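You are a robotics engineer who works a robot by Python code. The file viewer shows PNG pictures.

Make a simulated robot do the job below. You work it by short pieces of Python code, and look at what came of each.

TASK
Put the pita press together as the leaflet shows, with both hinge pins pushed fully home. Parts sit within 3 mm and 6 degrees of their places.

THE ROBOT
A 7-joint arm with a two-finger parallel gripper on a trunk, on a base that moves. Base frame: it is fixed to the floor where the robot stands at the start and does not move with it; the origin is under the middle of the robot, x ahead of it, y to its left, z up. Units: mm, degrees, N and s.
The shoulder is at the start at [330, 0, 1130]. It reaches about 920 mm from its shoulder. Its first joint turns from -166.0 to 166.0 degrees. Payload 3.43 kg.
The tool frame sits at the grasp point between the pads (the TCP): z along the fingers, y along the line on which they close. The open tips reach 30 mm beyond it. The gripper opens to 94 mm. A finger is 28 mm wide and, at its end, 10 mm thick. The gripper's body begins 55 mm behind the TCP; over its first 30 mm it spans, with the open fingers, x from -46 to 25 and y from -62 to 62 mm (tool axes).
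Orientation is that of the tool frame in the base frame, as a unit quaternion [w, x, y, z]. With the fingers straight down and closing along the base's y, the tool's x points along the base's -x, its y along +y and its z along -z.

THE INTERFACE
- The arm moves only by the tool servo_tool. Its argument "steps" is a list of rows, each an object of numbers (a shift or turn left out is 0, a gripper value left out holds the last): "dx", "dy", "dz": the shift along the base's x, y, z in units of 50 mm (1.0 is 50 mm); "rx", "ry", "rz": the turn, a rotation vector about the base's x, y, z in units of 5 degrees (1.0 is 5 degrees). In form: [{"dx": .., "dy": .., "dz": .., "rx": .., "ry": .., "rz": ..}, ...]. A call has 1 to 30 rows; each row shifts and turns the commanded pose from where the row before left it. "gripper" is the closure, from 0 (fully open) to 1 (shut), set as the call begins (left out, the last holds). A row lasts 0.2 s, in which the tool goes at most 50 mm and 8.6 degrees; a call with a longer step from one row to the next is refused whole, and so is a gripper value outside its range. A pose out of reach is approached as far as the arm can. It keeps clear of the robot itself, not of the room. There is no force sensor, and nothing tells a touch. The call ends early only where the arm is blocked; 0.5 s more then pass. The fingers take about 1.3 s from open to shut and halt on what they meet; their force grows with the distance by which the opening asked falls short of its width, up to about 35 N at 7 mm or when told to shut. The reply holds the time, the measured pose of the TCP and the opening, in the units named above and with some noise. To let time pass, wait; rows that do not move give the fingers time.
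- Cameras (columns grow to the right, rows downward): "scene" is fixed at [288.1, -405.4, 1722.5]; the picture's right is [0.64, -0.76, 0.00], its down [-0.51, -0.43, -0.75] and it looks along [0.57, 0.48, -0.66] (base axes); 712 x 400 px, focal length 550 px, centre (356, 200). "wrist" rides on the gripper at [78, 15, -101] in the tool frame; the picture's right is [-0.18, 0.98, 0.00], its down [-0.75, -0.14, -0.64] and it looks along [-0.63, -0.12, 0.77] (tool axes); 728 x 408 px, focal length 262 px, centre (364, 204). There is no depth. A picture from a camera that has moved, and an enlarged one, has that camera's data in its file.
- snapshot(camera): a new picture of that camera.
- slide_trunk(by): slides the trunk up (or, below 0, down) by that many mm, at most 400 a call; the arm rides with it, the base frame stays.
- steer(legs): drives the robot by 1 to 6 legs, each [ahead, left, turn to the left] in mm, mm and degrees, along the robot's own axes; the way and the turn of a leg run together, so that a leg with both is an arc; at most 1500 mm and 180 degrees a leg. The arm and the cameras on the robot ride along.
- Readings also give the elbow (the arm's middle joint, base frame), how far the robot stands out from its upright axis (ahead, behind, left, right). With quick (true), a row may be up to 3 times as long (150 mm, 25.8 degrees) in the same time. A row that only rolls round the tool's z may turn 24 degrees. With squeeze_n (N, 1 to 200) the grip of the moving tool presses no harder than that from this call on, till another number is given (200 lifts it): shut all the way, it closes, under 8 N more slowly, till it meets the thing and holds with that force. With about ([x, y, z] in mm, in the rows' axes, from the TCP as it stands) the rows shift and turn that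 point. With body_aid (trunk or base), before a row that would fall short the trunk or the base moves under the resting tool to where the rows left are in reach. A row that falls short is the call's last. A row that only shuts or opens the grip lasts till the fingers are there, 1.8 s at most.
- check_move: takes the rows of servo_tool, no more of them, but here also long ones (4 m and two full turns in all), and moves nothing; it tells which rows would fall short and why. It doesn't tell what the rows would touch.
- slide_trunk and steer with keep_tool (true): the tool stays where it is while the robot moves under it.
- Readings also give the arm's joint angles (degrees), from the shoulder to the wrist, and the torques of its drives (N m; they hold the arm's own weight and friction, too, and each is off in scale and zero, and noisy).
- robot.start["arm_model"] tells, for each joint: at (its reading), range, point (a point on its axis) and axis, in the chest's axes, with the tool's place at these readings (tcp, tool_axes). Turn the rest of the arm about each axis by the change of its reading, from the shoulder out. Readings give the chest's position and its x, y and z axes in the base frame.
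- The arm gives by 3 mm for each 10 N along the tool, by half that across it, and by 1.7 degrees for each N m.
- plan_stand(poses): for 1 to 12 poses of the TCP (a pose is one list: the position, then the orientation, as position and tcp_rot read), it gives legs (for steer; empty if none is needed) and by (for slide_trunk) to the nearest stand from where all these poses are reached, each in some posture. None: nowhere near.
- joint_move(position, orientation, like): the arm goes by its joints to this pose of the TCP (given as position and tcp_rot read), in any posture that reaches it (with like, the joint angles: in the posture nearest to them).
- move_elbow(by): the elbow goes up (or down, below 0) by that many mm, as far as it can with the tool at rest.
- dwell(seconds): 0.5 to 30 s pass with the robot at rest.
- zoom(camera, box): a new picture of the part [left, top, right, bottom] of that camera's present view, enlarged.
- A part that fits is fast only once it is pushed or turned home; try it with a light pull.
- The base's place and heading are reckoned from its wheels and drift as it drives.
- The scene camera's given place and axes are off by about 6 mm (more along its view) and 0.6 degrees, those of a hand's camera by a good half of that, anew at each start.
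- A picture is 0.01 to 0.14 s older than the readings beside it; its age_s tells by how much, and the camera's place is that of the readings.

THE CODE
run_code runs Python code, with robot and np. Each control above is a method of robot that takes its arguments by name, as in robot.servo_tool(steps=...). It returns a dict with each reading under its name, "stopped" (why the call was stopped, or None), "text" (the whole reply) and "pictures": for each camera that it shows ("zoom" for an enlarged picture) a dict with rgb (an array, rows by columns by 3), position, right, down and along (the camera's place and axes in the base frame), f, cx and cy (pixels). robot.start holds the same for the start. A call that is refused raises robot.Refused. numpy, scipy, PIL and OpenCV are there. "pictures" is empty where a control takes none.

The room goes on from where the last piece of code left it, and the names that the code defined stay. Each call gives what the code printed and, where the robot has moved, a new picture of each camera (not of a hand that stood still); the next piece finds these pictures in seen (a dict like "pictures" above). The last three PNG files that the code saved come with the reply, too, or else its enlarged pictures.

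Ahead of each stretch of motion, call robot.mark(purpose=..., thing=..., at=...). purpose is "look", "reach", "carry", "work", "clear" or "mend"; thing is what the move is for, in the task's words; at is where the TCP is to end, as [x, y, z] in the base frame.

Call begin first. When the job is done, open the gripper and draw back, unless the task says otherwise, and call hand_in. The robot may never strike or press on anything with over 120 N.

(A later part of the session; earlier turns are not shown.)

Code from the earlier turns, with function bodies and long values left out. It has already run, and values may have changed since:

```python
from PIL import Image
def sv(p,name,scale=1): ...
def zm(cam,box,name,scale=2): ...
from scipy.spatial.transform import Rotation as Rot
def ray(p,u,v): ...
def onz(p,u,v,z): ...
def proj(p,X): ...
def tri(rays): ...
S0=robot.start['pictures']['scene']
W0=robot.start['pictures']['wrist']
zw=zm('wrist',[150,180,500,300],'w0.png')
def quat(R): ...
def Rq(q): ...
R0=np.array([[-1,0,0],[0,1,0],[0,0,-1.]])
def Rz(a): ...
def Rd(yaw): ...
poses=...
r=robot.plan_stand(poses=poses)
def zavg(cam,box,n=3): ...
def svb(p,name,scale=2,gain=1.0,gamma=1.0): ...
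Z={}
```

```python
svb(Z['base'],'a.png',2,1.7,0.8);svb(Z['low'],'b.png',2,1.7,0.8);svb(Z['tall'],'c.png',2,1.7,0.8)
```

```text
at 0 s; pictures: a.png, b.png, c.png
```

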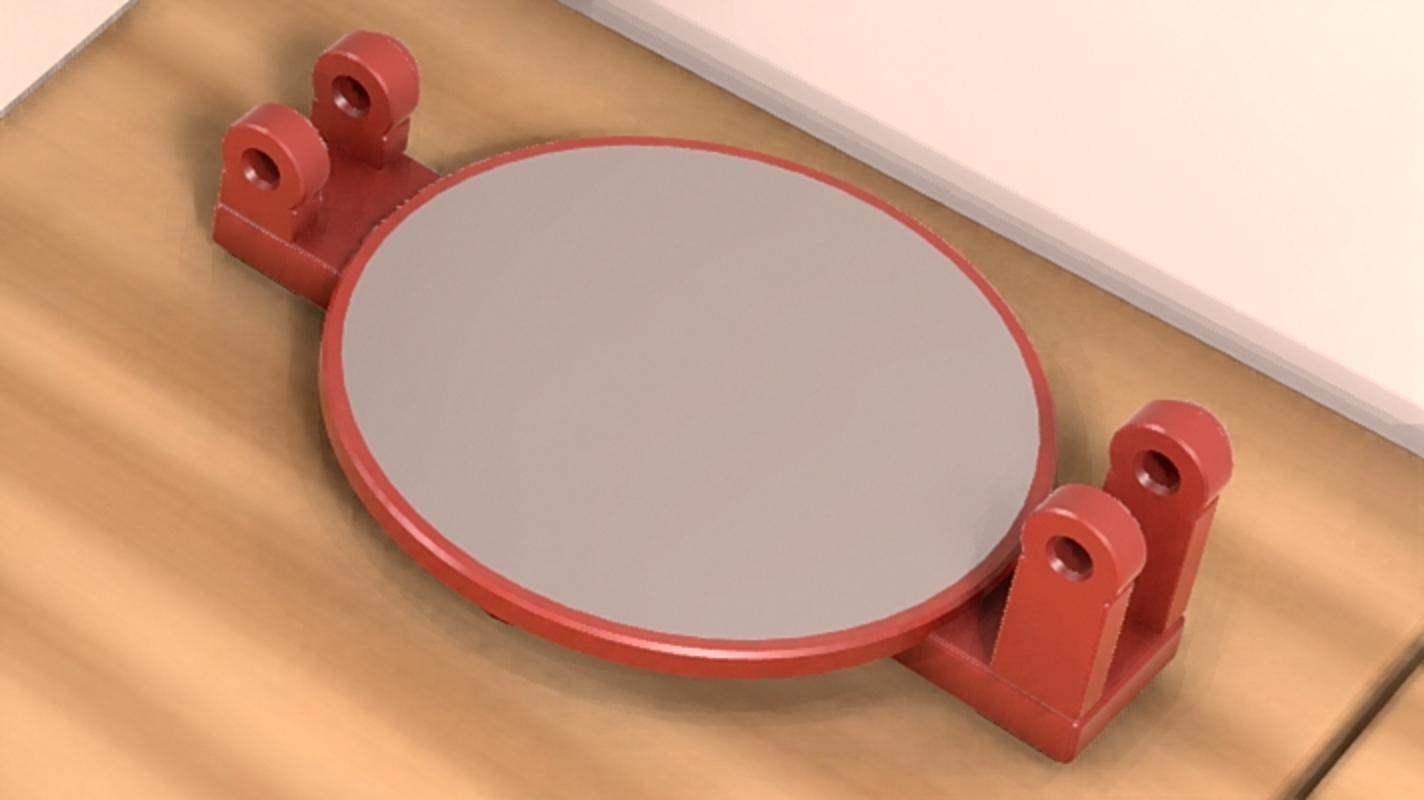

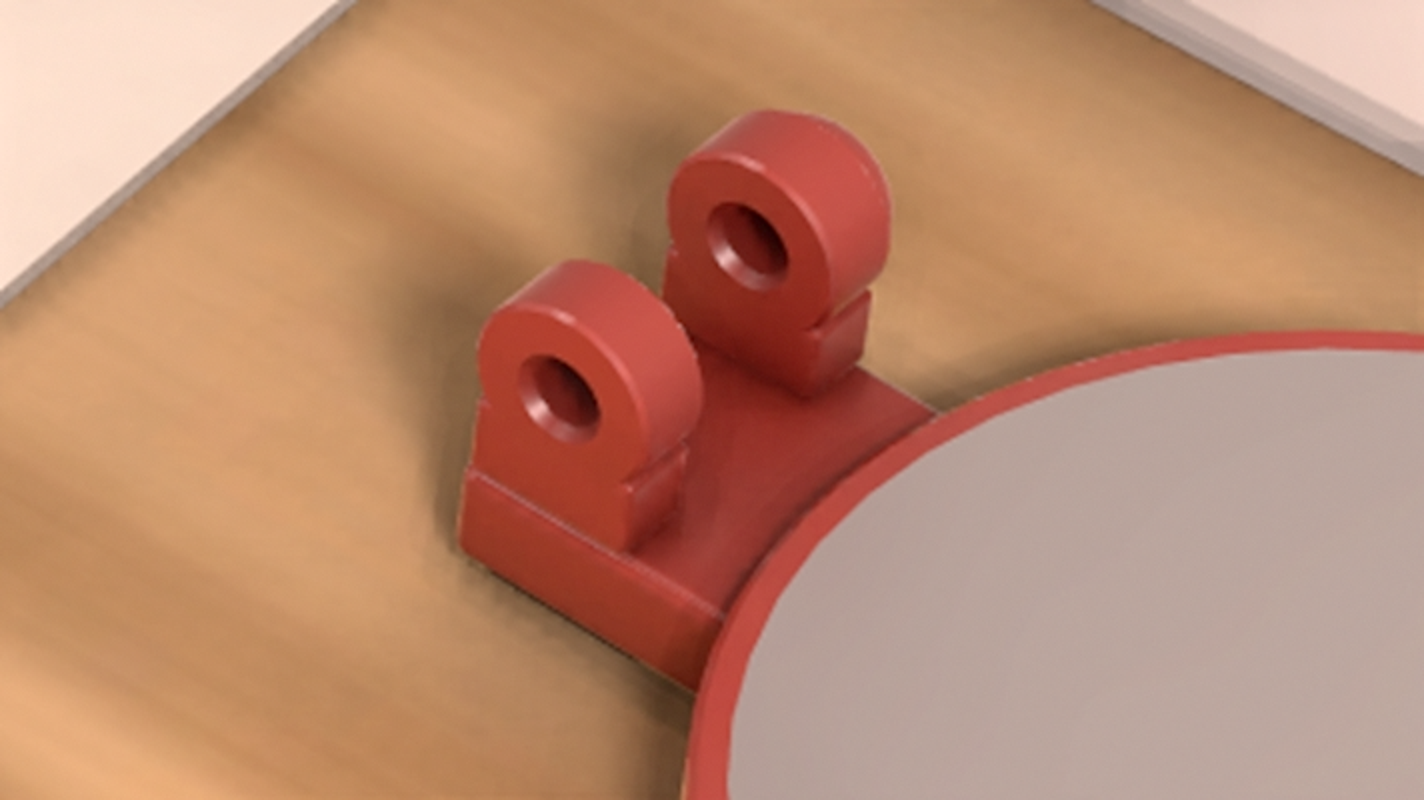

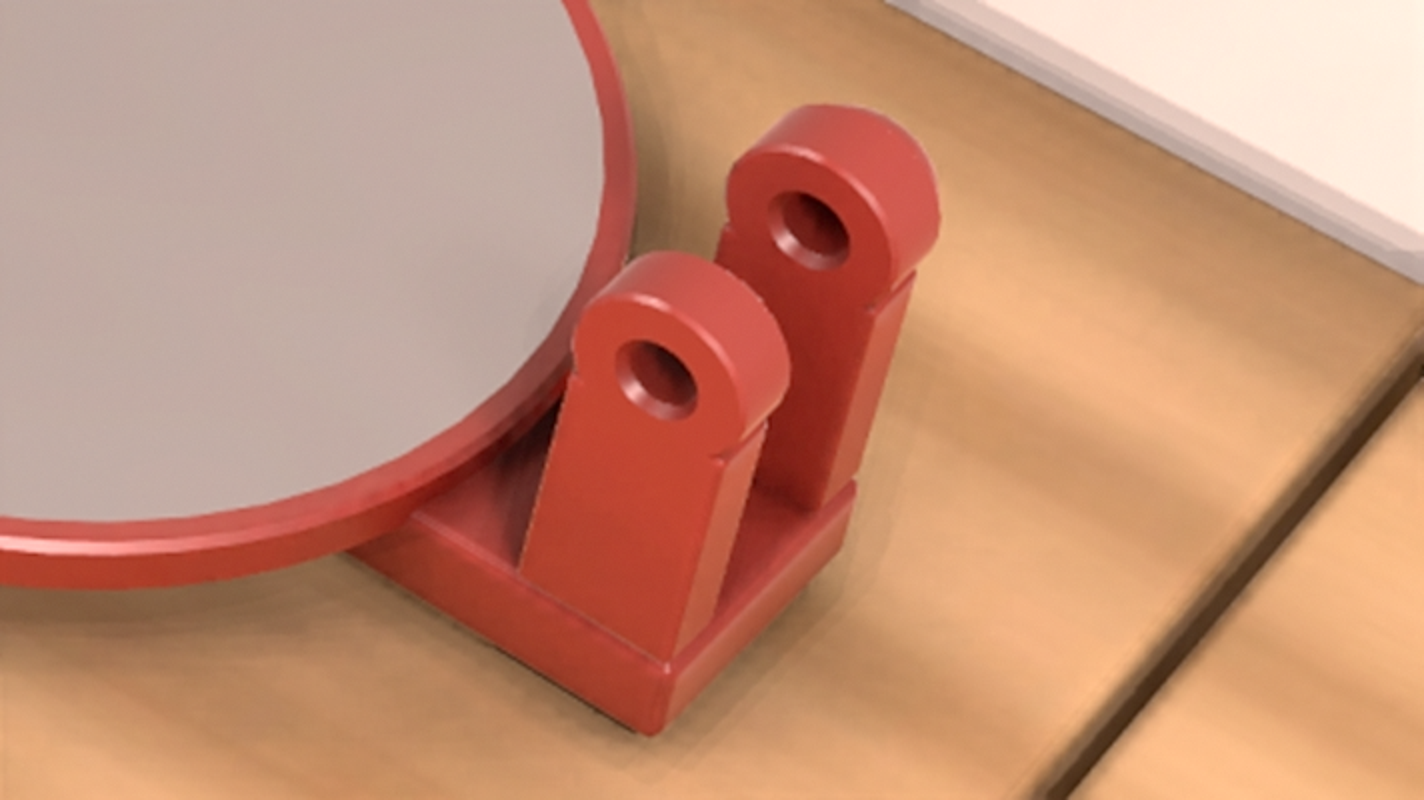

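```python
from scipy.optimize import least_squares
def P(k,x,y): return (Z[k],x/2,y/2)
def fitcirc(pts,z):
    X=np.array([onz(p,u,v,z)[:2] for p,u,v in pts])
    f=lambda a: np.linalg.norm(X-a[:2],axis=1)-a[2]
    r=least_squares(f,[*X.mean(0),70]); return r.x,np.abs(r.fun).max()
# base local frame: a = along pin (about +x), b = toward low fork (about +y)
def basepts(a):
    x,y,yaw,L,zl,zt,w,gi,hl,zb,R,zd=a
    T=lambda p,q,z: np.array([x,y,0])+Rz(yaw)@np.array([p,q,z])
    return T
disc=[P('base',342,345),P('base',640,144),P('base',1040,440),P('base',735,640),P('base',400,491),P('base',900,213),P('low',900,473),P('tall',500,391)]
obs=[('low',560,397,lambda a:(-a[6],a[3],a[4])),('low',749,246,lambda a:(a[7],a[3],a[4])),('tall',657,378,lambda a:(-a[6],-a[3],a[5])),('tall',809,230,lambda a:(a[7],-a[3],a[5])),
('low',460,555,lambda a:(-a[6],a[8],801.5)),('tall',652,738,lambda a:(-a[6],-a[8],801.5)),('tall',843,548,lambda a:(a[6],-a[8],801.5)),('tall',668,668,lambda a:(-a[6],-a[8],a[9])),('tall',858,483,lambda a:(a[6],-a[8],a[9])),('low',467,469,lambda a:(-a[6],a[8],a[9]))]
def res(a):
    T=basepts(a);r=[]
    for k,x,y,f in obs: r+=list((proj(Z[k],T(*f(a)))-[x/2,y/2])*1300/Z[k]['f'])
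    for p,u,v in disc: r.append(np.linalg.norm(onz(p,u,v,a[11])[:2]-a[:2])-a[10])
    return np.array(r)
r=least_squares(res,[1130,-55,0,95,840,870,25,12,110,815,72,825]);print(r.x.round(1),r.fun.round(2))
for z in (808,810,812):
  print('lid',z,fitcirc([P('lid',286,395),P('lid',700,94),P('lid',1072,350),P('lid',660,657),P('lid',430,600),P('lid',400,194),P('lid',1000,192),P('lid',900,599)],z))
for z in (830,834,838):
  print(z,[onz(*P('lid',*q),z).round(1) for q in [(402,433),(449,470),(932,139),(888,104)]])
print([onz(*P('lid',*q),810).round(1) for q in [(935,208),(467,540)]])
for z in (815,818,821):print('lideye',onz(*P('lid',321,639),z).round(1))
for q in [(357,375),(740,108),(702,676),(1087,394)]: print(onz(*P('pins',*q),815).round(1))
for z in (815,821):print([onz(*P('lever',*q),z).round(1) for q in [(972,86),(513,503),(563,520),(884,72),(928,88),(360,745)]])
```

```text
[1138.7  -51.4   -3.8   96.9  830.7  854.8   20.4   10.9  107.2  813.3
   71.9  819.9] [ 0.51  0.02  0.09  0.06  0.41  0.03  0.06  0.1  -0.15 -0.31 -0.16  0.25
 -0.42 -0.13  0.27  0.5   0.23 -0.51  0.23  0.19 -0.01 -0.53 -0.34  0.31
 -0.15  1.21 -0.58  0.08]
lid 808 (array([886.62784522, 262.35819642,  75.73157676]), np.float64(0.7523813483726514))
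lid 810 (array([885.31887234, 260.89781764,  75.56595275]), np.float64(0.750735899999242))
lid 812 (array([884.00989947, 259.43743886,  75.40032875]), np.float64(0.7490904516265857))
830 [array([825.2, 273.6, 830. ]), array([824.3, 260. , 830. ]), array([947.3, 251.6, 830. ]), array([949., 265., 830.])]
834 [array([822.8, 270.5, 834. ]), array([821.9, 257. , 834. ]), array([944.4, 248.6, 834. ]), array([946.1, 261.9, 834. ])]
838 [array([820.4, 267.5, 838. ]), array([819.5, 254.1, 838. ]), array([941.4, 245.7, 838. ]), array([943.1, 258.9, 838. ])]
[array([948. , 252.5, 810. ]), array([825.9, 259.4, 810. ])]
lideye [788.3 258.6 815. ]
lideye [786.7 256.4 818. ]
lideye [785.  254.2 821. ]
[697.  308.7 815. ]
[754.3 306.1 815. ]
[693.4 243.3 815. ]
[750.6 240.6 815. ]
[array([928.1, 472.9, 815. ]), array([772.4, 445.2, 815. ]), array([776. , 432.9, 815. ]), array([918.3, 492.2, 815. ]), array([921.1, 480.1, 815. ]), array([707.1, 413.1, 815. ])]
[array([923.9, 467.1, 821. ]), array([769.2, 439.6, 821. ]), array([772.8, 427.4, 821. ]), array([914.1, 486.3, 821. ]), array([916.9, 474.3, 821. ]), array([704.4, 407.7, 821. ])]
at 0 s; pictures: none, as the robot has not moved
```

```python
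def ony(p,u,v,y):
    o,d=ray(p,u,v); return o+d*(y-o[1])/d[1]
print('leaf topR',ony(S0,875/2,231/2,117),'topL',ony(S0,605/2,113/2,539))
AM=robot.start['arm_model']
def fk(q,chest=np.zeros(3)):
    R=np.eye(3);t=np.zeros(3);pts=[]
    for i in range(7):
        a=np.array(AM['axis'][i]);a=a/np.linalg.norm(a);p=np.array(AM['point'][i])
        pts.append(R@p+t+chest)
        Ri=Rot.from_rotvec(a*np.radians(q[i]-AM['at'][i])).as_matrix()
        t=t+R@(p-Ri@p);R=R@Ri
    return R@np.array(AM['tcp'])+t+chest,R@np.array(AM['tool_axes']).T,np.array(pts)
lo=np.array(AM['range'])[:,0];hi=np.array(AM['range'])[:,1]
def ik(pos,R,chest,q0,q3=0):
    def f(q):
        p,Rr,_=fk(q,chest)
        return np.r_[p-pos,Rot.from_matrix(Rr@R.T).as_rotvec()*300,(q[2]-q3)*0.05]
    r=least_squares(f,np.clip(q0,lo+.1,hi-.1),bounds=(lo,hi));return r.x,np.linalg.norm(r.fun[:6])
T=[('lid',[876,262,842],-4),('lidhi',[876,262,980],-4),('place',[1139,-42,860],-94),('placehi',[1139,-42,950],-94),('pin',[695,243,840],-3),('pinhi',[695,243,930],-3),('ins1',[1100,48,857],-4),('lever',[815,448,838],17),('lev_pl',[1139,-42,885],-94),('ins2',[1090,-146,880],-4)]
for ch in ([570,0,1130],[570,0,1230],[590,0,1280]):
    print(ch)
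    for n,p,y in T:
        q,e=ik(np.array(p,float),Rd(y),np.array(ch,float),[-30,100,0,80,0,-50,0]);print(n,q.round(0),round(e,1),fk(q,np.array(ch))[2][3].round(0))
```

```text
leaf topR [1183.91956051  117.         1066.75742607] topL [1195.19023082  539.         1064.66176722]
[570, 0, 1130]
lid [ -96.   55.   74.  111.  -60. -115.    1.] 0.0 [572. 311. 925.]
lidhi [ -92.   75.   68.  111.  -83. -115.  -10.] 0.0 [ 592.  363. 1050.]
place [ -27.   57.   47.   76.  -43. -115.   70.] 0.0 [873. 122. 951.]
placehi [ -29.   72.   56.   74.  -60. -115.   62.] 0.0 [ 898.  149. 1033.]
pin [-133.   55.   88.  135.  -65. -115.    8.] 0.0 [389. 249. 920.]
pinhi [-125.   68.   76.  136.  -84. -115.   -4.] 0.0 [ 400.  305. 1000.]
ins1 [ -43.   57.   55.   85.  -49. -115.  -18.] 0.0 [827. 196. 945.]
lever [-102.   54.   58.   89.  -49. -115.   16.] 0.0 [536. 310. 926.]
lev_pl [ -28.   61.   50.   75.  -48. -115.   67.] 0.0 [881. 132. 974.]
ins2 [ -21.   61.   56.   83.  -53. -115.  -40.] 0.0 [892.  92. 966.]
[570, 0, 1230]
lid [-100.   35.   72.  108.  -38. -115.   18.] 0.1 [564. 227. 935.]
lidhi [ -95.   61.   73.  112.  -67. -115.   -3.] 0.0 [ 578.  331. 1059.]
place [  -6.   38.    6.   77.   -4. -115.   93.] 0.0 [826.  23. 960.]
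placehi [ -26.   56.   45.   76.  -40. -115.   71.] 0.0 [ 870.  117. 1042.]
pin [-150.   37.  101.  130.  -41. -115.   29.] 0.1 [399. 143. 932.]
pinhi [-134.   54.   89.  134.  -63. -115.    9.] 0.0 [ 388.  241. 1011.]
ins1 [ -33.   37.   33.   84.  -21. -115.    0.] 0.1 [791. 119. 955.]
lever [ -91.   33.   34.   88.  -20. -115.   36.] 0.1 [586. 228. 936.]
lev_pl [ -17.   43.   26.   76.  -19. -115.   83.] 0.1 [841.  67. 983.]
ins2 [ -15.   42.   39.   82.  -28. -115.  -25.] 0.1 [839.  46. 976.]
[590, 0, 1280]
lid [-107.   21.   69.  109.  -22. -115.   34.] 0.1 [579. 151. 939.]
lidhi [-101.   53.   76.  114.  -59. -115.    2.] 0.0 [ 571.  303. 1064.]
place [  -2.   31.    0.   79.   -0. -111.   96.] 0.0 [816.   9. 984.]
placehi [ -26.   46.   41.   80.  -32. -115.   75.] 0.1 [ 860.  104. 1045.]
pin [-160.   38.  111.  126.  -37. -107.   35.] 0.1 [398. 108. 980.]
pinhi [-146.   46.   97.  134.  -51. -115.   22.] 0.1 [ 392.  175. 1017.]
ins1 [ -13.   25.    0.   89.   -0. -114.   17.] 0.0 [778.  42. 961.]
lever [ -71.   23.    0.   89.   -0. -112.   54.] 0.0 [649. 169. 953.]
lev_pl [  -2.   33.   -0.   82.   -0. -114.   96.] 0.0 [822.   9. 988.]
ins2 [  -5.   31.   21.   87.  -12. -115.  -14.] 0.1 [810.   7. 979.]
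at 0 s; pictures: none, as the robot has not moved
```

```python
for ch in ([570,0,1130],[570,0,1230],[590,0,1280]):
  for q3 in (100,130):
    print(ch,q3)
    for n,p,y in T:
        q,e=ik(np.array(p,float),Rd(y),np.array(ch,float),[-80,100,q3,90,-110,-70,0],q3);print('  ',n,q.round(0),round(e,1),fk(q,np.array(ch))[2][3].round(0))
```

```text
[570, 0, 1130] 100
   lid [-96.  86. 100. 110. -83. -82. -11.] 0.0 [ 569.  371. 1097.]
   lidhi [ -97.  113.  100.  111. -109.  -73.   -6.] 0.0 [ 568.  346. 1269.]
   place [-34.  89. 100.  72. -92. -80.  57.] 0.0 [ 898.  177. 1119.]
   placehi [ -34.   99.  100.   73. -102.  -83.   57.] 0.0 [ 894.  177. 1185.]
   pin [-129.   78.  100.  134.  -75.  -91.   -3.] 0.0 [ 370.  304. 1049.]
   pinhi [-126.  109.  100.  136.  -97.  -69.   -4.] 0.0 [ 390.  305. 1246.]
   ins1 [-48.  89. 100.  82. -91. -80. -30.] 0.0 [ 846.  251. 1119.]
   lever [-106.   87.  100.   86.  -87.  -80.    3.] 0.0 [ 501.  365. 1103.]
   lev_pl [-34.  92. 100.  72. -95. -81.  56.] 0.0 [ 898.  178. 1137.]
   ins2 [-26.  92. 100.  80. -94. -80. -50.] 0.0 [ 919.  132. 1137.]
[570, 0, 1130] 130
   lid [ -83.  115.  130.  110. -106.  -46.   -8.] 0.0 [ 642.  339. 1267.]
   lidhi [ -94.  124.  110.  112. -118.  -61.   -0.] 0.0 [ 582.  316. 1327.]
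   place [ -27.  107.  130.   73. -122.  -60.   63.] 0.0 [ 906.  139. 1215.]
   placehi [ -28.  117.  130.   75. -131.  -64.   66.] 0.0 [ 885.  133. 1278.]
   pin [-108.  119.  130.  133.  -87.  -42.  -12.] 0.0 [ 491.  327. 1291.]
   pinhi [-123.  124.  110.  136. -103.  -53.    0.] 0.0 [ 429.  284. 1327.]
   ins1 [ -40.  110.  130.   83. -119.  -56.  -23.] 0.0 [ 864.  206. 1232.]
   lever [ -97.  109.  130.   87. -115.  -54.    8.] 0.0 [ 554.  360. 1226.]
   lev_pl [ -27.  110.  130.   74. -124.  -61.   63.] 0.0 [ 901.  138. 1233.]
   ins2 [ -18.  112.  130.   82. -122.  -57.  -42.] 0.0 [ 914.   84. 1246.]
[570, 0, 1230] 100
   lid [-98.  68. 100. 104. -66. -87.  -5.] 0.0 [ 557.  342. 1082.]
   lidhi [-96.  93. 100. 111. -90. -79. -11.] 0.0 [ 571.  372. 1245.]
   place [-33.  78. 100.  66. -83. -76.  59.] 0.0 [ 895.  164. 1148.]
   placehi [-34.  88. 100.  71. -91. -80.  57.] 0.0 [ 898.  176. 1212.]
   pin [-150.   37.  101.  130.  -41. -115.   29.] 0.0 [399. 143. 932.]
   pinhi [-130.   75.  100.  134.  -72.  -93.   -1.] 0.0 [ 369.  297. 1128.]
   ins1 [-47.  77. 100.  76. -79. -77. -27.] 0.0 [ 842.  239. 1140.]
   lever [-106.   74.  100.   80.  -76.  -78.    6.] 0.0 [ 509.  351. 1122.]
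   lev_pl [-33.  81. 100.  68. -85. -77.  58.] 0.0 [ 896.  169. 1165.]
   ins2 [-26.  80. 100.  76. -82. -78. -48.] 0.0 [ 914.  124. 1159.]
[570, 0, 1230] 130
   lid [-83.  99. 130. 103. -90. -49. -14.] 0.0 [ 647.  363. 1262.]
   lidhi [ -83.  122.  130.  112. -114.  -45.   -3.] 0.0 [ 637.  322. 1406.]
   place [ -26.   95.  130.   67. -113.  -56.   62.] 0.0 [ 918.  134. 1236.]
   placehi [ -27.  106.  130.   73. -121.  -59.   62.] 0.0 [ 907.  139. 1307.]
   pin [-112.   96.  130.  126.  -69.  -55.  -16.] 0.0 [ 458.  355. 1247.]
   pinhi [-108.  117.  130.  133.  -85.  -43.  -14.] 0.0 [ 489.  333. 1377.]
   ins1 [ -38.   97.  130.   77. -109.  -53.  -26.] 0.0 [ 879.  208. 1248.]
   lever [ -96.   95.  130.   80. -104.  -52.    6.] 0.0 [ 560.  372. 1238.]
   lev_pl [ -26.   98.  130.   69. -115.  -57.   61.] 0.0 [ 916.  137. 1256.]
   ins2 [ -17.   99.  130.   77. -112.  -54.  -45.] 0.0 [ 932.   82. 1265.]
[590, 0, 1280] 100
   lid [-104.   57.  100.  103.  -56.  -89.    2.] 0.0 [ 549.  308. 1074.]
   lidhi [-99.  83. 100. 112. -80. -83. -10.] 0.0 [ 566.  368. 1229.]
   place [-34.  72. 100.  67. -77. -74.  58.] 0.0 [ 902.  166. 1162.]
   placehi [-36.  82. 100.  74. -85. -78.  54.] 0.0 [ 909.  184. 1224.]
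   pin [-160.   38.  111.  126.  -37. -107.   35.] 0.0 [397. 108. 980.]
   pinhi [-143.   54.  100.  133.  -57. -107.   15.] 0.0 [ 375.  208. 1058.]
   ins1 [-49.  70. 100.  77. -73. -76. -28.] 0.0 [ 845.  239. 1150.]
   lever [-108.   68.  100.   78.  -70.  -76.    9.] 0.0 [ 518.  335. 1134.]
   lev_pl [-35.  75. 100.  70. -79. -76.  57.] 0.0 [ 904.  173. 1178.]
   ins2 [-27.  73. 100.  77. -76. -77. -49.] 0.0 [ 923.  126. 1168.]
[590, 0, 1280] 130
   lid [-86.  90. 130. 101. -81. -51. -14.] 0.0 [ 646.  368. 1259.]
   lidhi [ -85.  114.  130.  112. -102.  -46.   -9.] 0.0 [ 648.  345. 1409.]
   place [ -26.   89.  130.   67. -107.  -53.   59.] 0.0 [ 935.  138. 1252.]
   placehi [ -28.  101.  130.   75. -115.  -56.   58.] 0.0 [ 929.  147. 1327.]
   pin [-120.   85.  130.  123.  -61.  -61.   -9.] 0.0 [ 430.  331. 1222.]
   pinhi [-114.  105.  130.  131.  -74.  -50.  -15.] 0.0 [ 468.  345. 1353.]
   ins1 [ -39.   91.  130.   77. -102.  -51.  -29.] 0.0 [ 895.  214. 1261.]
   lever [-98.  89. 130.  77. -99. -51.   6.] 0.0 [ 567.  370. 1247.]
   lev_pl [ -27.   93.  130.   70. -109.  -54.   58.] 0.0 [ 935.  142. 1273.]
   ins2 [ -17.   93.  130.   77. -105.  -52.  -49.] 0.0 [ 953.   84. 1279.]
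at 0 s; pictures: none, as the robot has not moved
```

```python
LOG=[]
def show(r):
    print('t',r['t'],'pos',r['position'],'rot',r['tcp_rot'],'w',r['width'],'stopped',r['stopped']);print('  q',r['joint angles'],'tau',r['joint torques'],'elbow',r['elbow'],'base',r['robot x, y, heading'],'chest',r['chest position'])
robot.mark(purpose='reach',thing='top plate (lid) of the pita press',at=[876,262,842])
r=robot.steer(legs=[[240,0,0]]);show(r);print(r['text']);last=r
```

```text
t 2.3 pos [498.5, 390.6, 1112.8] rot [0.001, -0.001, 1.0, 0.0] w 94.2 stopped None
  q [-150.4, 93.8, 62.8, 104.3, -101.3, -115.2, 42.6] tau [0.12, 16.28, -9.84, -2.34, -0.66, -0.14, -0.13] elbow [258.8, 211.8, 1171.0] base [240.2, 3.8, -0.1] chest [568.4, 0.1, 1129.6]
t: 2.3
position: [498.5, 390.6, 1112.8]
tcp_rot: [0.001, -0.001, 1.0, 0.0]
width: 94.2
joint angles: [-150.4, 93.8, 62.8, 104.3, -101.3, -115.2, 42.6]
joint torques: [0.12, 16.28, -9.84, -2.34, -0.66, -0.14, -0.13]
elbow: [258.8, 211.8, 1171.0]
trunk travel left (down, up): [-325.0, 285.0]
robot x, y, heading: [240.2, 3.8, -0.1]
stands out: [550.0, 450.0, 493.0, 290.0]
chest position: [568.4, 0.1, 1129.6]
chest axes: [[1.0, 0.0017, -0.0001], [-0.0017, 1.0, -0.0001], [0.0001, 0.0001, 1.0]]
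at 2 s; pictures: scene, wrist
```

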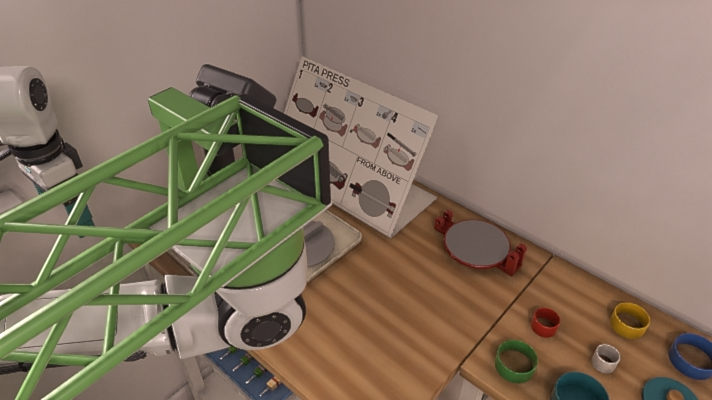

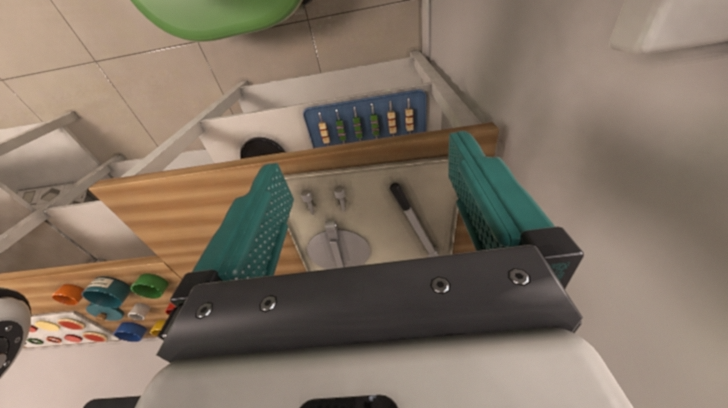

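```python
V={}
def grab(name,cam,box,n=3):
    rs=[robot.zoom(camera=cam,box=box) if box is not None else robot.snapshot(camera=cam) for _ in range(n)]
    key='zoom' if box is not None else cam
    ps=[q['pictures'][key] for q in rs]
    p=dict(ps[0]); p['rgb']=np.mean([q['rgb'].astype(float) for q in ps],0)
    for k in ('position','right','down','along'): p[k]=np.mean([q[k] for q in ps],0)
    p['cam']=cam
    if 'position' in rs[0]:
        p['tcp']=np.mean([q['position'] for q in rs],0); p['R']=Rot.from_matrix([Rq(q['tcp_rot']) for q in rs]).mean().as_matrix(); p['w']=rs[0]['width']
    V[name]=p; return p
for i in range(4):
    s=robot.snapshot(camera='wrist'); print(s.get('position'),s.get('tcp_rot'),s['pictures']['wrist']['position'],s['pictures']['wrist']['along'],s['pictures']['wrist']['right'])
p=grab('A1','wrist',[285,180,406,248]);svb(p,'a.png',2,1.4)
p=grab('A2','wrist',[345,170,466,260]);svb(p,'b.png',2,1.4)
p=grab('g','scene',[0,50,180,250],1);svb(p,'c.png',2,1.3)
```

```text
None None [ 421.4  405.1 1214.1] [ 0.6316 -0.1169 -0.7664] [ 1.819e-01  9.833e-01 -1.000e-04]
None None [ 421.4  405.1 1214.1] [ 0.6316 -0.1169 -0.7664] [ 1.819e-01  9.833e-01 -1.000e-04]
None None [ 421.4  405.1 1214.1] [ 0.6316 -0.1169 -0.7664] [ 1.819e-01  9.833e-01 -1.000e-04]
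None None [ 421.4  405.1 1214.1] [ 0.6316 -0.1169 -0.7664] [ 1.819e-01  9.833e-01 -1.000e-04]
at 2 s; pictures: a.png, b.png, c.png
```

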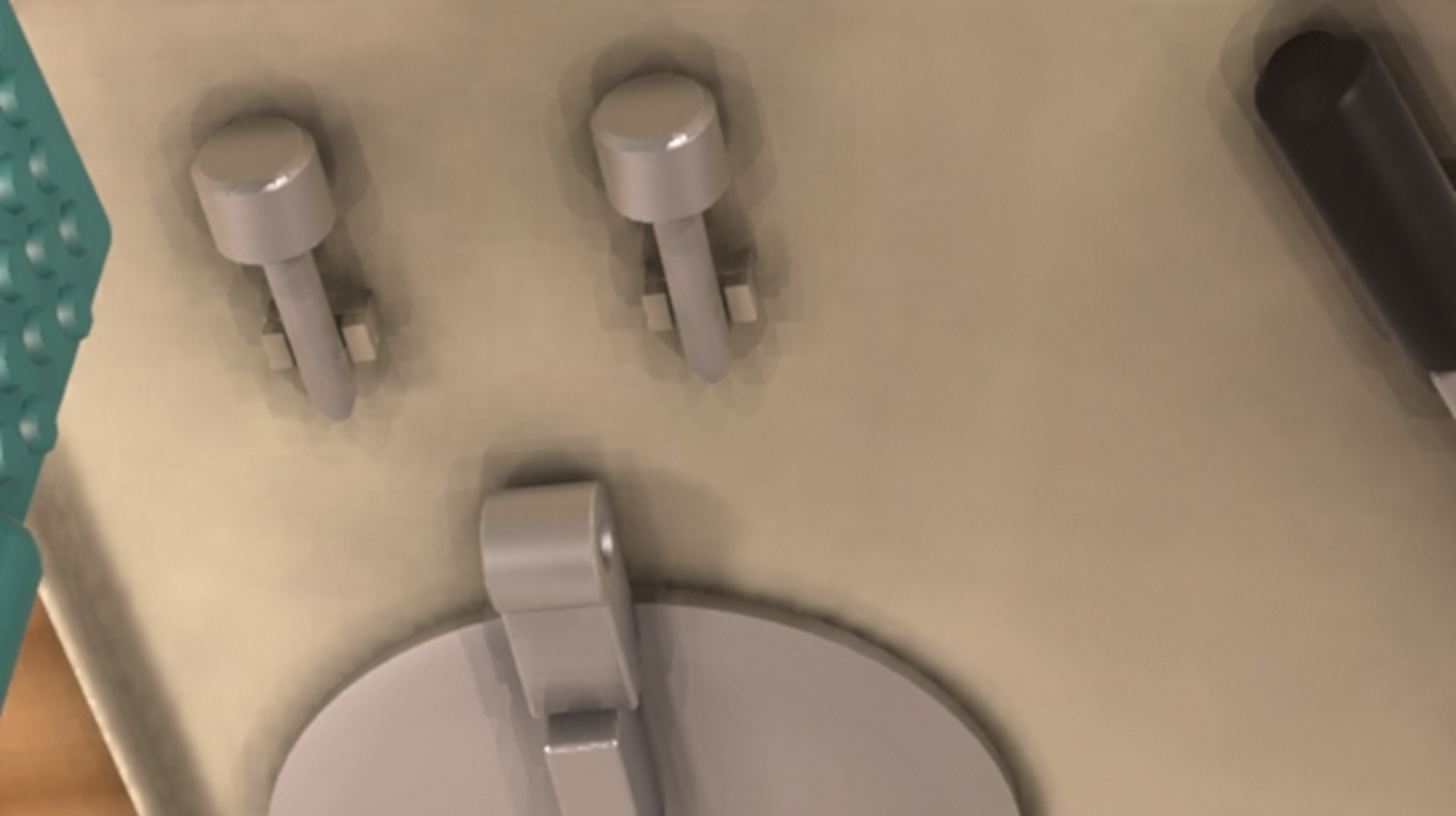

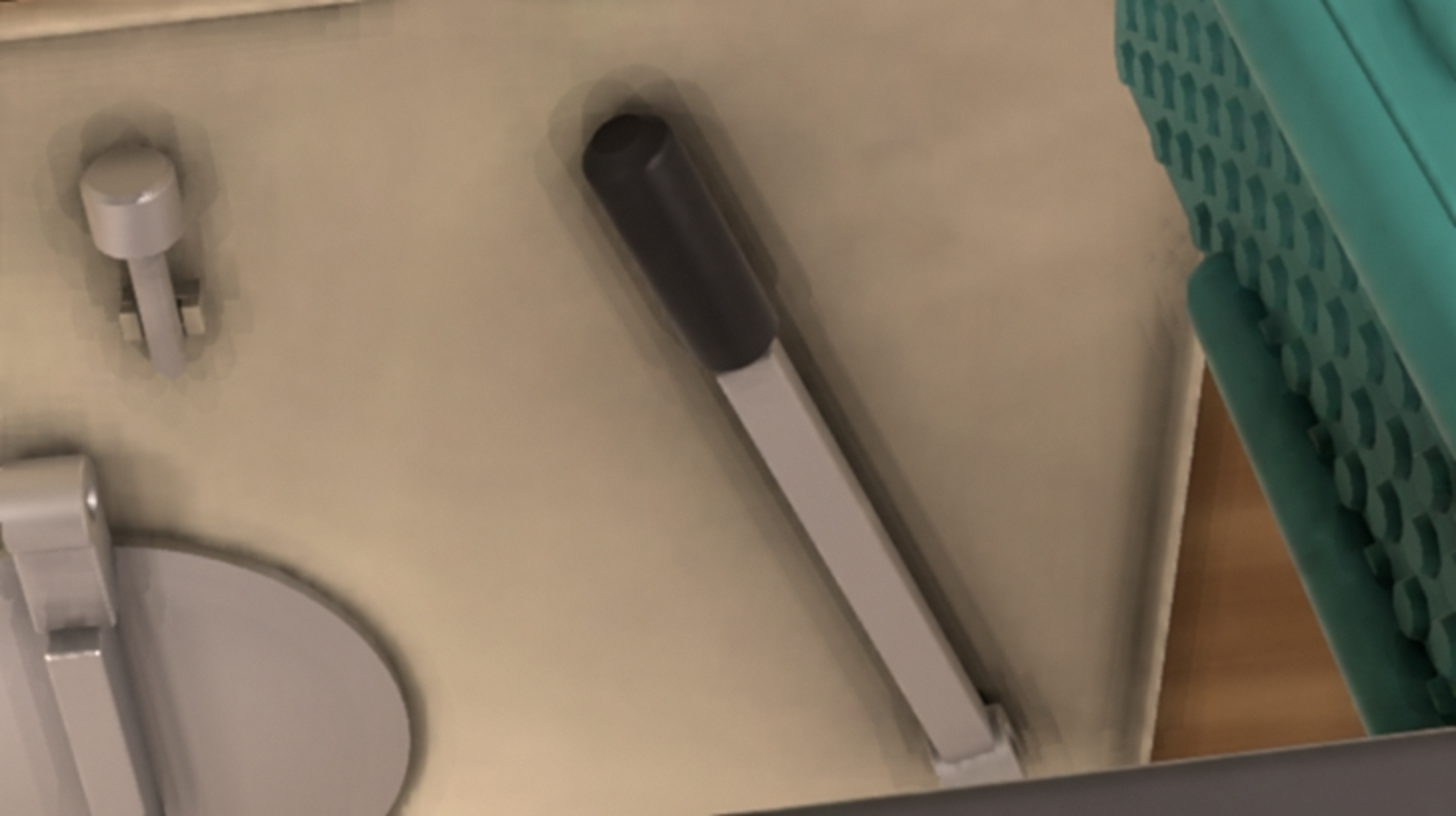

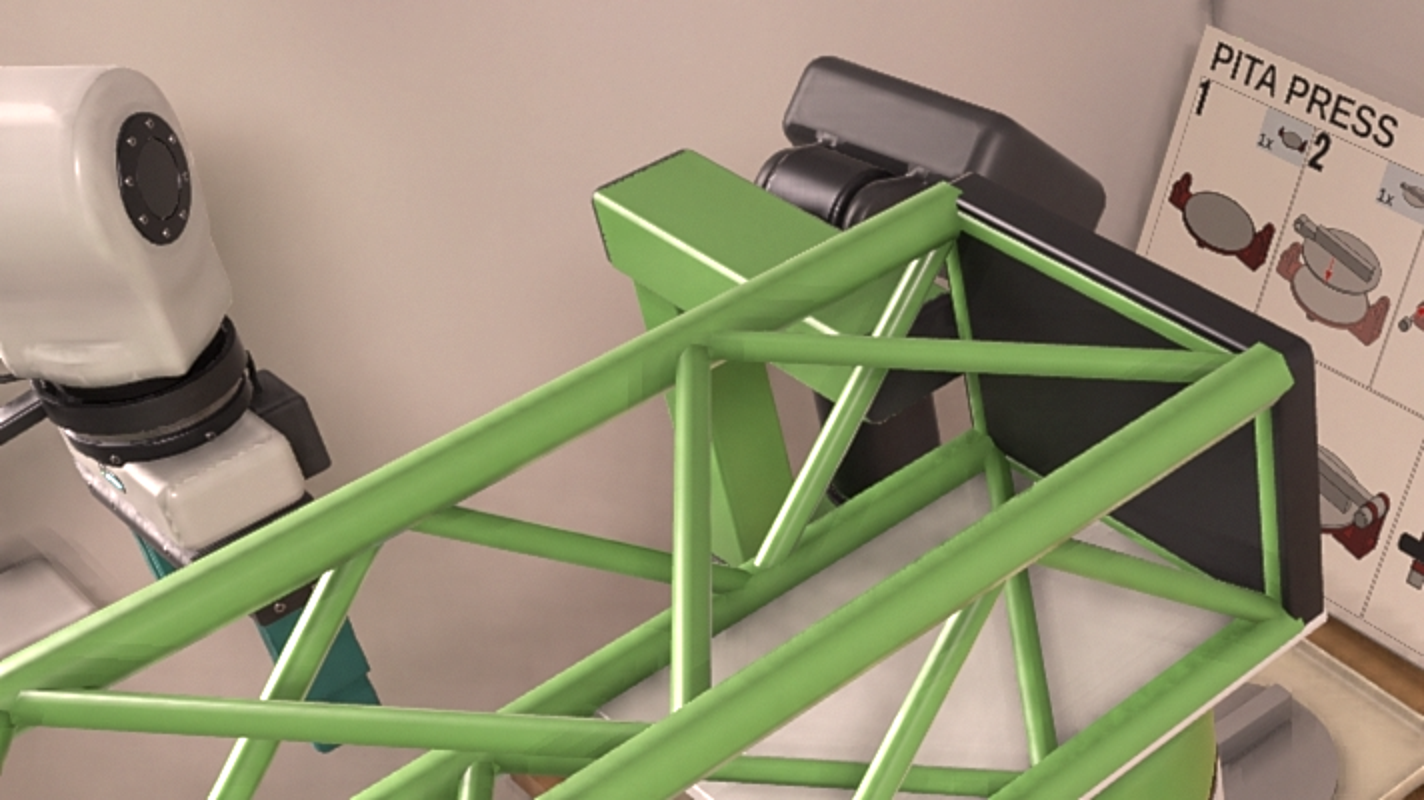

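```python
from scipy.spatial.transform import Slerp
# nominal mount from start
Rt0=np.array(AM['tool_axes']).T
def camR(p): return np.array([p['right'],p['down'],p['along']]).T
def orth(M):
    u,s,vt=np.linalg.svd(M);return u@vt
MR=orth(R0.T@camR(W0)); Mt=np.array([78,15,-101.])
print(MR.round(4))
def rows_for(p0,Ra,pts,Rb=None,vmax=40,wmax=7.5,rr=(0,1),blend=60,nmin=3,tail=0):
    P_=[np.array(p0,float)]+[np.array(p,float) for p in pts]
    Rb=Ra if Rb is None else Rb
    c=[P_[0]]
    for i in range(1,len(P_)-1):
        a,b,d=P_[i-1],P_[i],P_[i+1]
        l1=np.linalg.norm(b-a);l2=np.linalg.norm(d-b)
        s=b+(a-b)/l1*min(blend,l1*0.5);e=b+(d-b)/l2*min(blend,l2*0.5)
        for t in np.linspace(0,1,15): c.append((1-t)**2*s+2*t*(1-t)*b+t*t*e)
    c.append(P_[-1]);c=np.array(c)
    S=np.r_[0,np.cumsum(np.linalg.norm(np.diff(c,axis=0),axis=1))];L=max(S[-1],1e-9)
    rv=Rot.from_matrix(Rb@Ra.T).as_rotvec()
    for n in range(nmin,200):
        t=(np.arange(n)+.5)/n
        v=np.minimum(1,np.minimum(np.sin(np.minimum(t/0.25,1)*np.pi/2),np.sin(np.minimum((1-t)/0.35,1)*np.pi/2)));s=np.r_[0,np.cumsum(v)];s/=s[-1]
        X=np.stack([np.interp(s*L,S,c[:,k]) for k in range(3)],1)
        u=np.clip((s-rr[0])/(rr[1]-rr[0]),0,1)
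        if rr!=(0,1): u=0.5*u+0.5*(u*u*(3-2*u))
        dX=np.diff(X,axis=0);du=np.diff(u)
        if np.linalg.norm(dX,axis=1).max()<=vmax and du.max()*np.degrees(np.linalg.norm(rv))<=wmax: break
    rows=[dict(dx=d[0]/50,dy=d[1]/50,dz=d[2]/50,rx=np.degrees(rv[0])*k/5,ry=np.degrees(rv[1])*k/5,rz=np.degrees(rv[2])*k/5) for d,k in zip(dX,du)]
    rows=[{k:float(v) for k,v in r.items()} for r in rows]+[dict(dx=0.0)]*tail
    return rows
def pose_from_cam(p):
    R=orth(camR(p))@MR.T; return np.array(p['position'])-R@Mt,R
def now():
    return pose_from_cam(robot.snapshot(camera='wrist')['pictures']['wrist'])
def eul(R): return Rot.from_matrix(R@R0.T).as_euler('xyz',degrees=True).round(2)
READ=[]
def go(pts,Rb=None,g=None,sq=None,check=False,**kw):
    global last
    p0,Ra=now()
    rows=rows_for(p0,Ra,pts,Rb,**kw)
    if check:
        print(len(rows),robot.check_move(steps=rows)['text']);return
    a={}
    if g is not None:a['gripper']=g
    if sq is not None:a['squeeze_n']=sq
    assert len(rows)<=30,len(rows)
    last=robot.servo_tool(steps=rows,**a);show(last)
    p,R=now();READ.append((last['position'],last['tcp_rot'],p,R))
    print('  n',len(rows),'cam-pose',p.round(2),eul(R),'err',(p-pts[-1]).round(2))
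    return last
p,R=now();print(p,eul(R))
go([[815,275,950]],Rd(-3.8),check=True)
```

```text
[[-1.851e-01 -7.530e-01 -6.314e-01]
 [ 9.827e-01 -1.424e-01 -1.183e-01]
 [-8.000e-04 -6.424e-01  7.664e-01]]
[ 499.42215045  390.26697811 1113.0924483 ] [-0.05  0.02  0.19]
12 every row is in reach
at 2 s; pictures: scene, wrist
```

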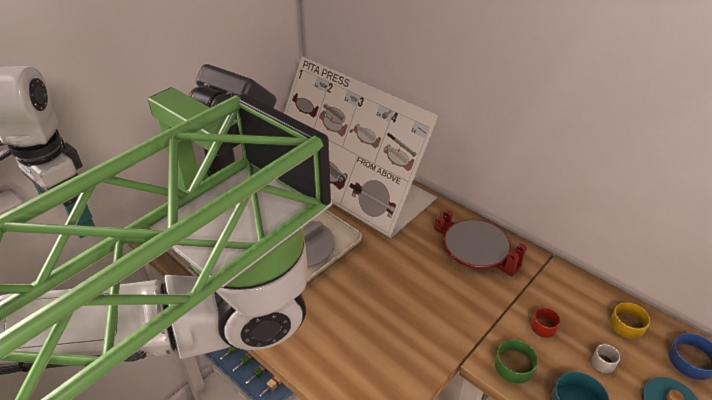

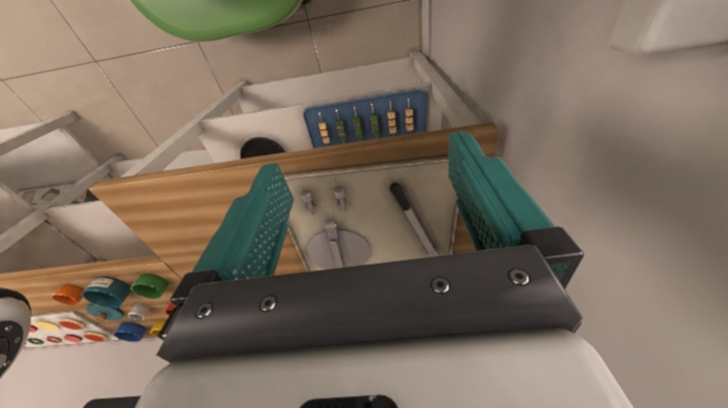

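```python
r=go([[815,275,950]],Rd(-3.8))
print(r['text'])
pw=r['pictures']['wrist'];print({k:v for k,v in pw.items() if k!='rgb'})
Rr=Rq(r['tcp_rot']);print(Rr.T@(pw['position']-np.array(r['position'])),(Rr.T@camR(pw)).round(4))
```

```text
t 5.3 pos [813.6, 275.5, 949.9] rot [0.001, 0.033, 0.999, -0.001] w 94.2 stopped None
  q [-106.9, 96.0, 90.0, 117.8, -95.4, -87.1, -6.9] tau [0.02, 15.92, -10.04, -1.49, -0.89, -0.09, -0.06] elbow [496.5, 365.6, 1168.9] base [236.4, -0.9, 0.1] chest [567.4, -0.0, 1129.0]
  n 12 cam-pose [813.8  275.59 950.16] [-0.15 -0.02 -3.65] err [-1.2   0.59  0.16]
t: 5.3
position: [813.6, 275.5, 949.9]
tcp_rot: [0.001, 0.033, 0.999, -0.001]
width: 94.2
joint angles: [-106.9, 96.0, 90.0, 117.8, -95.4, -87.1, -6.9]
joint torques: [0.02, 15.92, -10.04, -1.49, -0.89, -0.09, -0.06]
elbow: [496.5, 365.6, 1168.9]
joints allow a turn about the tool's z of: [180.0, -170.0]
trunk travel left (down, up): [-325.0, 285.0]
robot x, y, heading: [236.4, -0.9, 0.1]
stands out: [626.0, 450.0, 433.0, 290.0]
chest position: [567.4, -0.0, 1129.0]
chest axes: [[1.0, 0.0017, -0.0001], [-0.0017, 1.0, -0.0001], [0.0001, 0.0001, 1.0]]
Traceback (most recent call last):
  File "code14", line 4, in <module>
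    pw=r['pictures']['wrist'];print({k:v for k,v in pw.items() if k!='rgb'})
       ~~~~~~~~~~~~~^^^^^^^^^
KeyError: 'wrist'
at 5 s; pictures: scene, wrist
```

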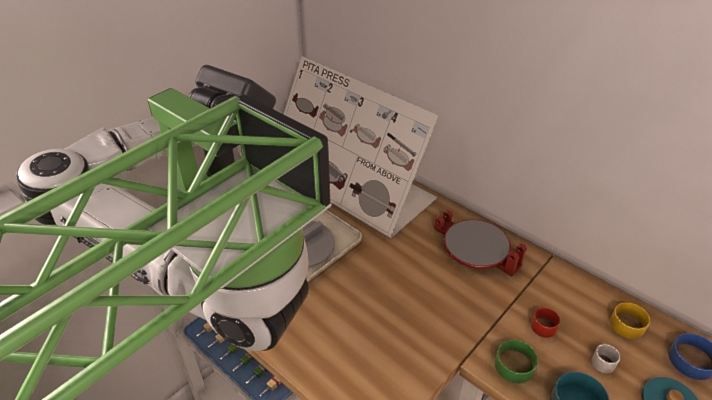

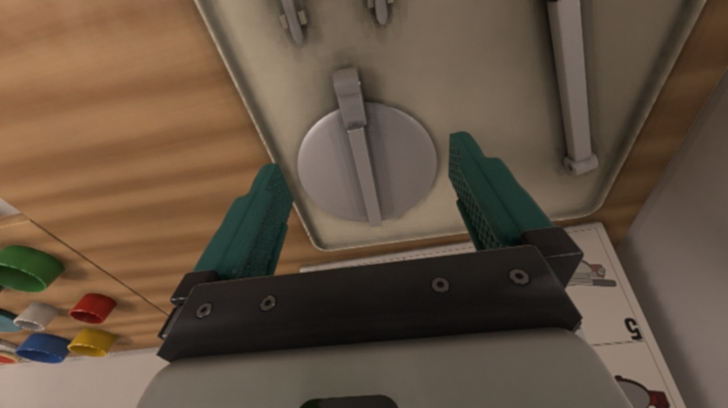

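```python
p=grab('B1','wrist',[280,60,460,235]);svb(p,'a.png',2,1.7)
p=grab('B2','wrist',[270,0,420,140]);svb(p,'b.png',2,1.7)
p=grab('B3','wrist',[500,0,660,185]);svb(p,'c.png',2,1.7)
p=grab('B0','wrist',None)
p=grab('B4','wrist',[320,120,420,235])
```

```text
at 5 s; pictures: a.png, b.png, c.png
```

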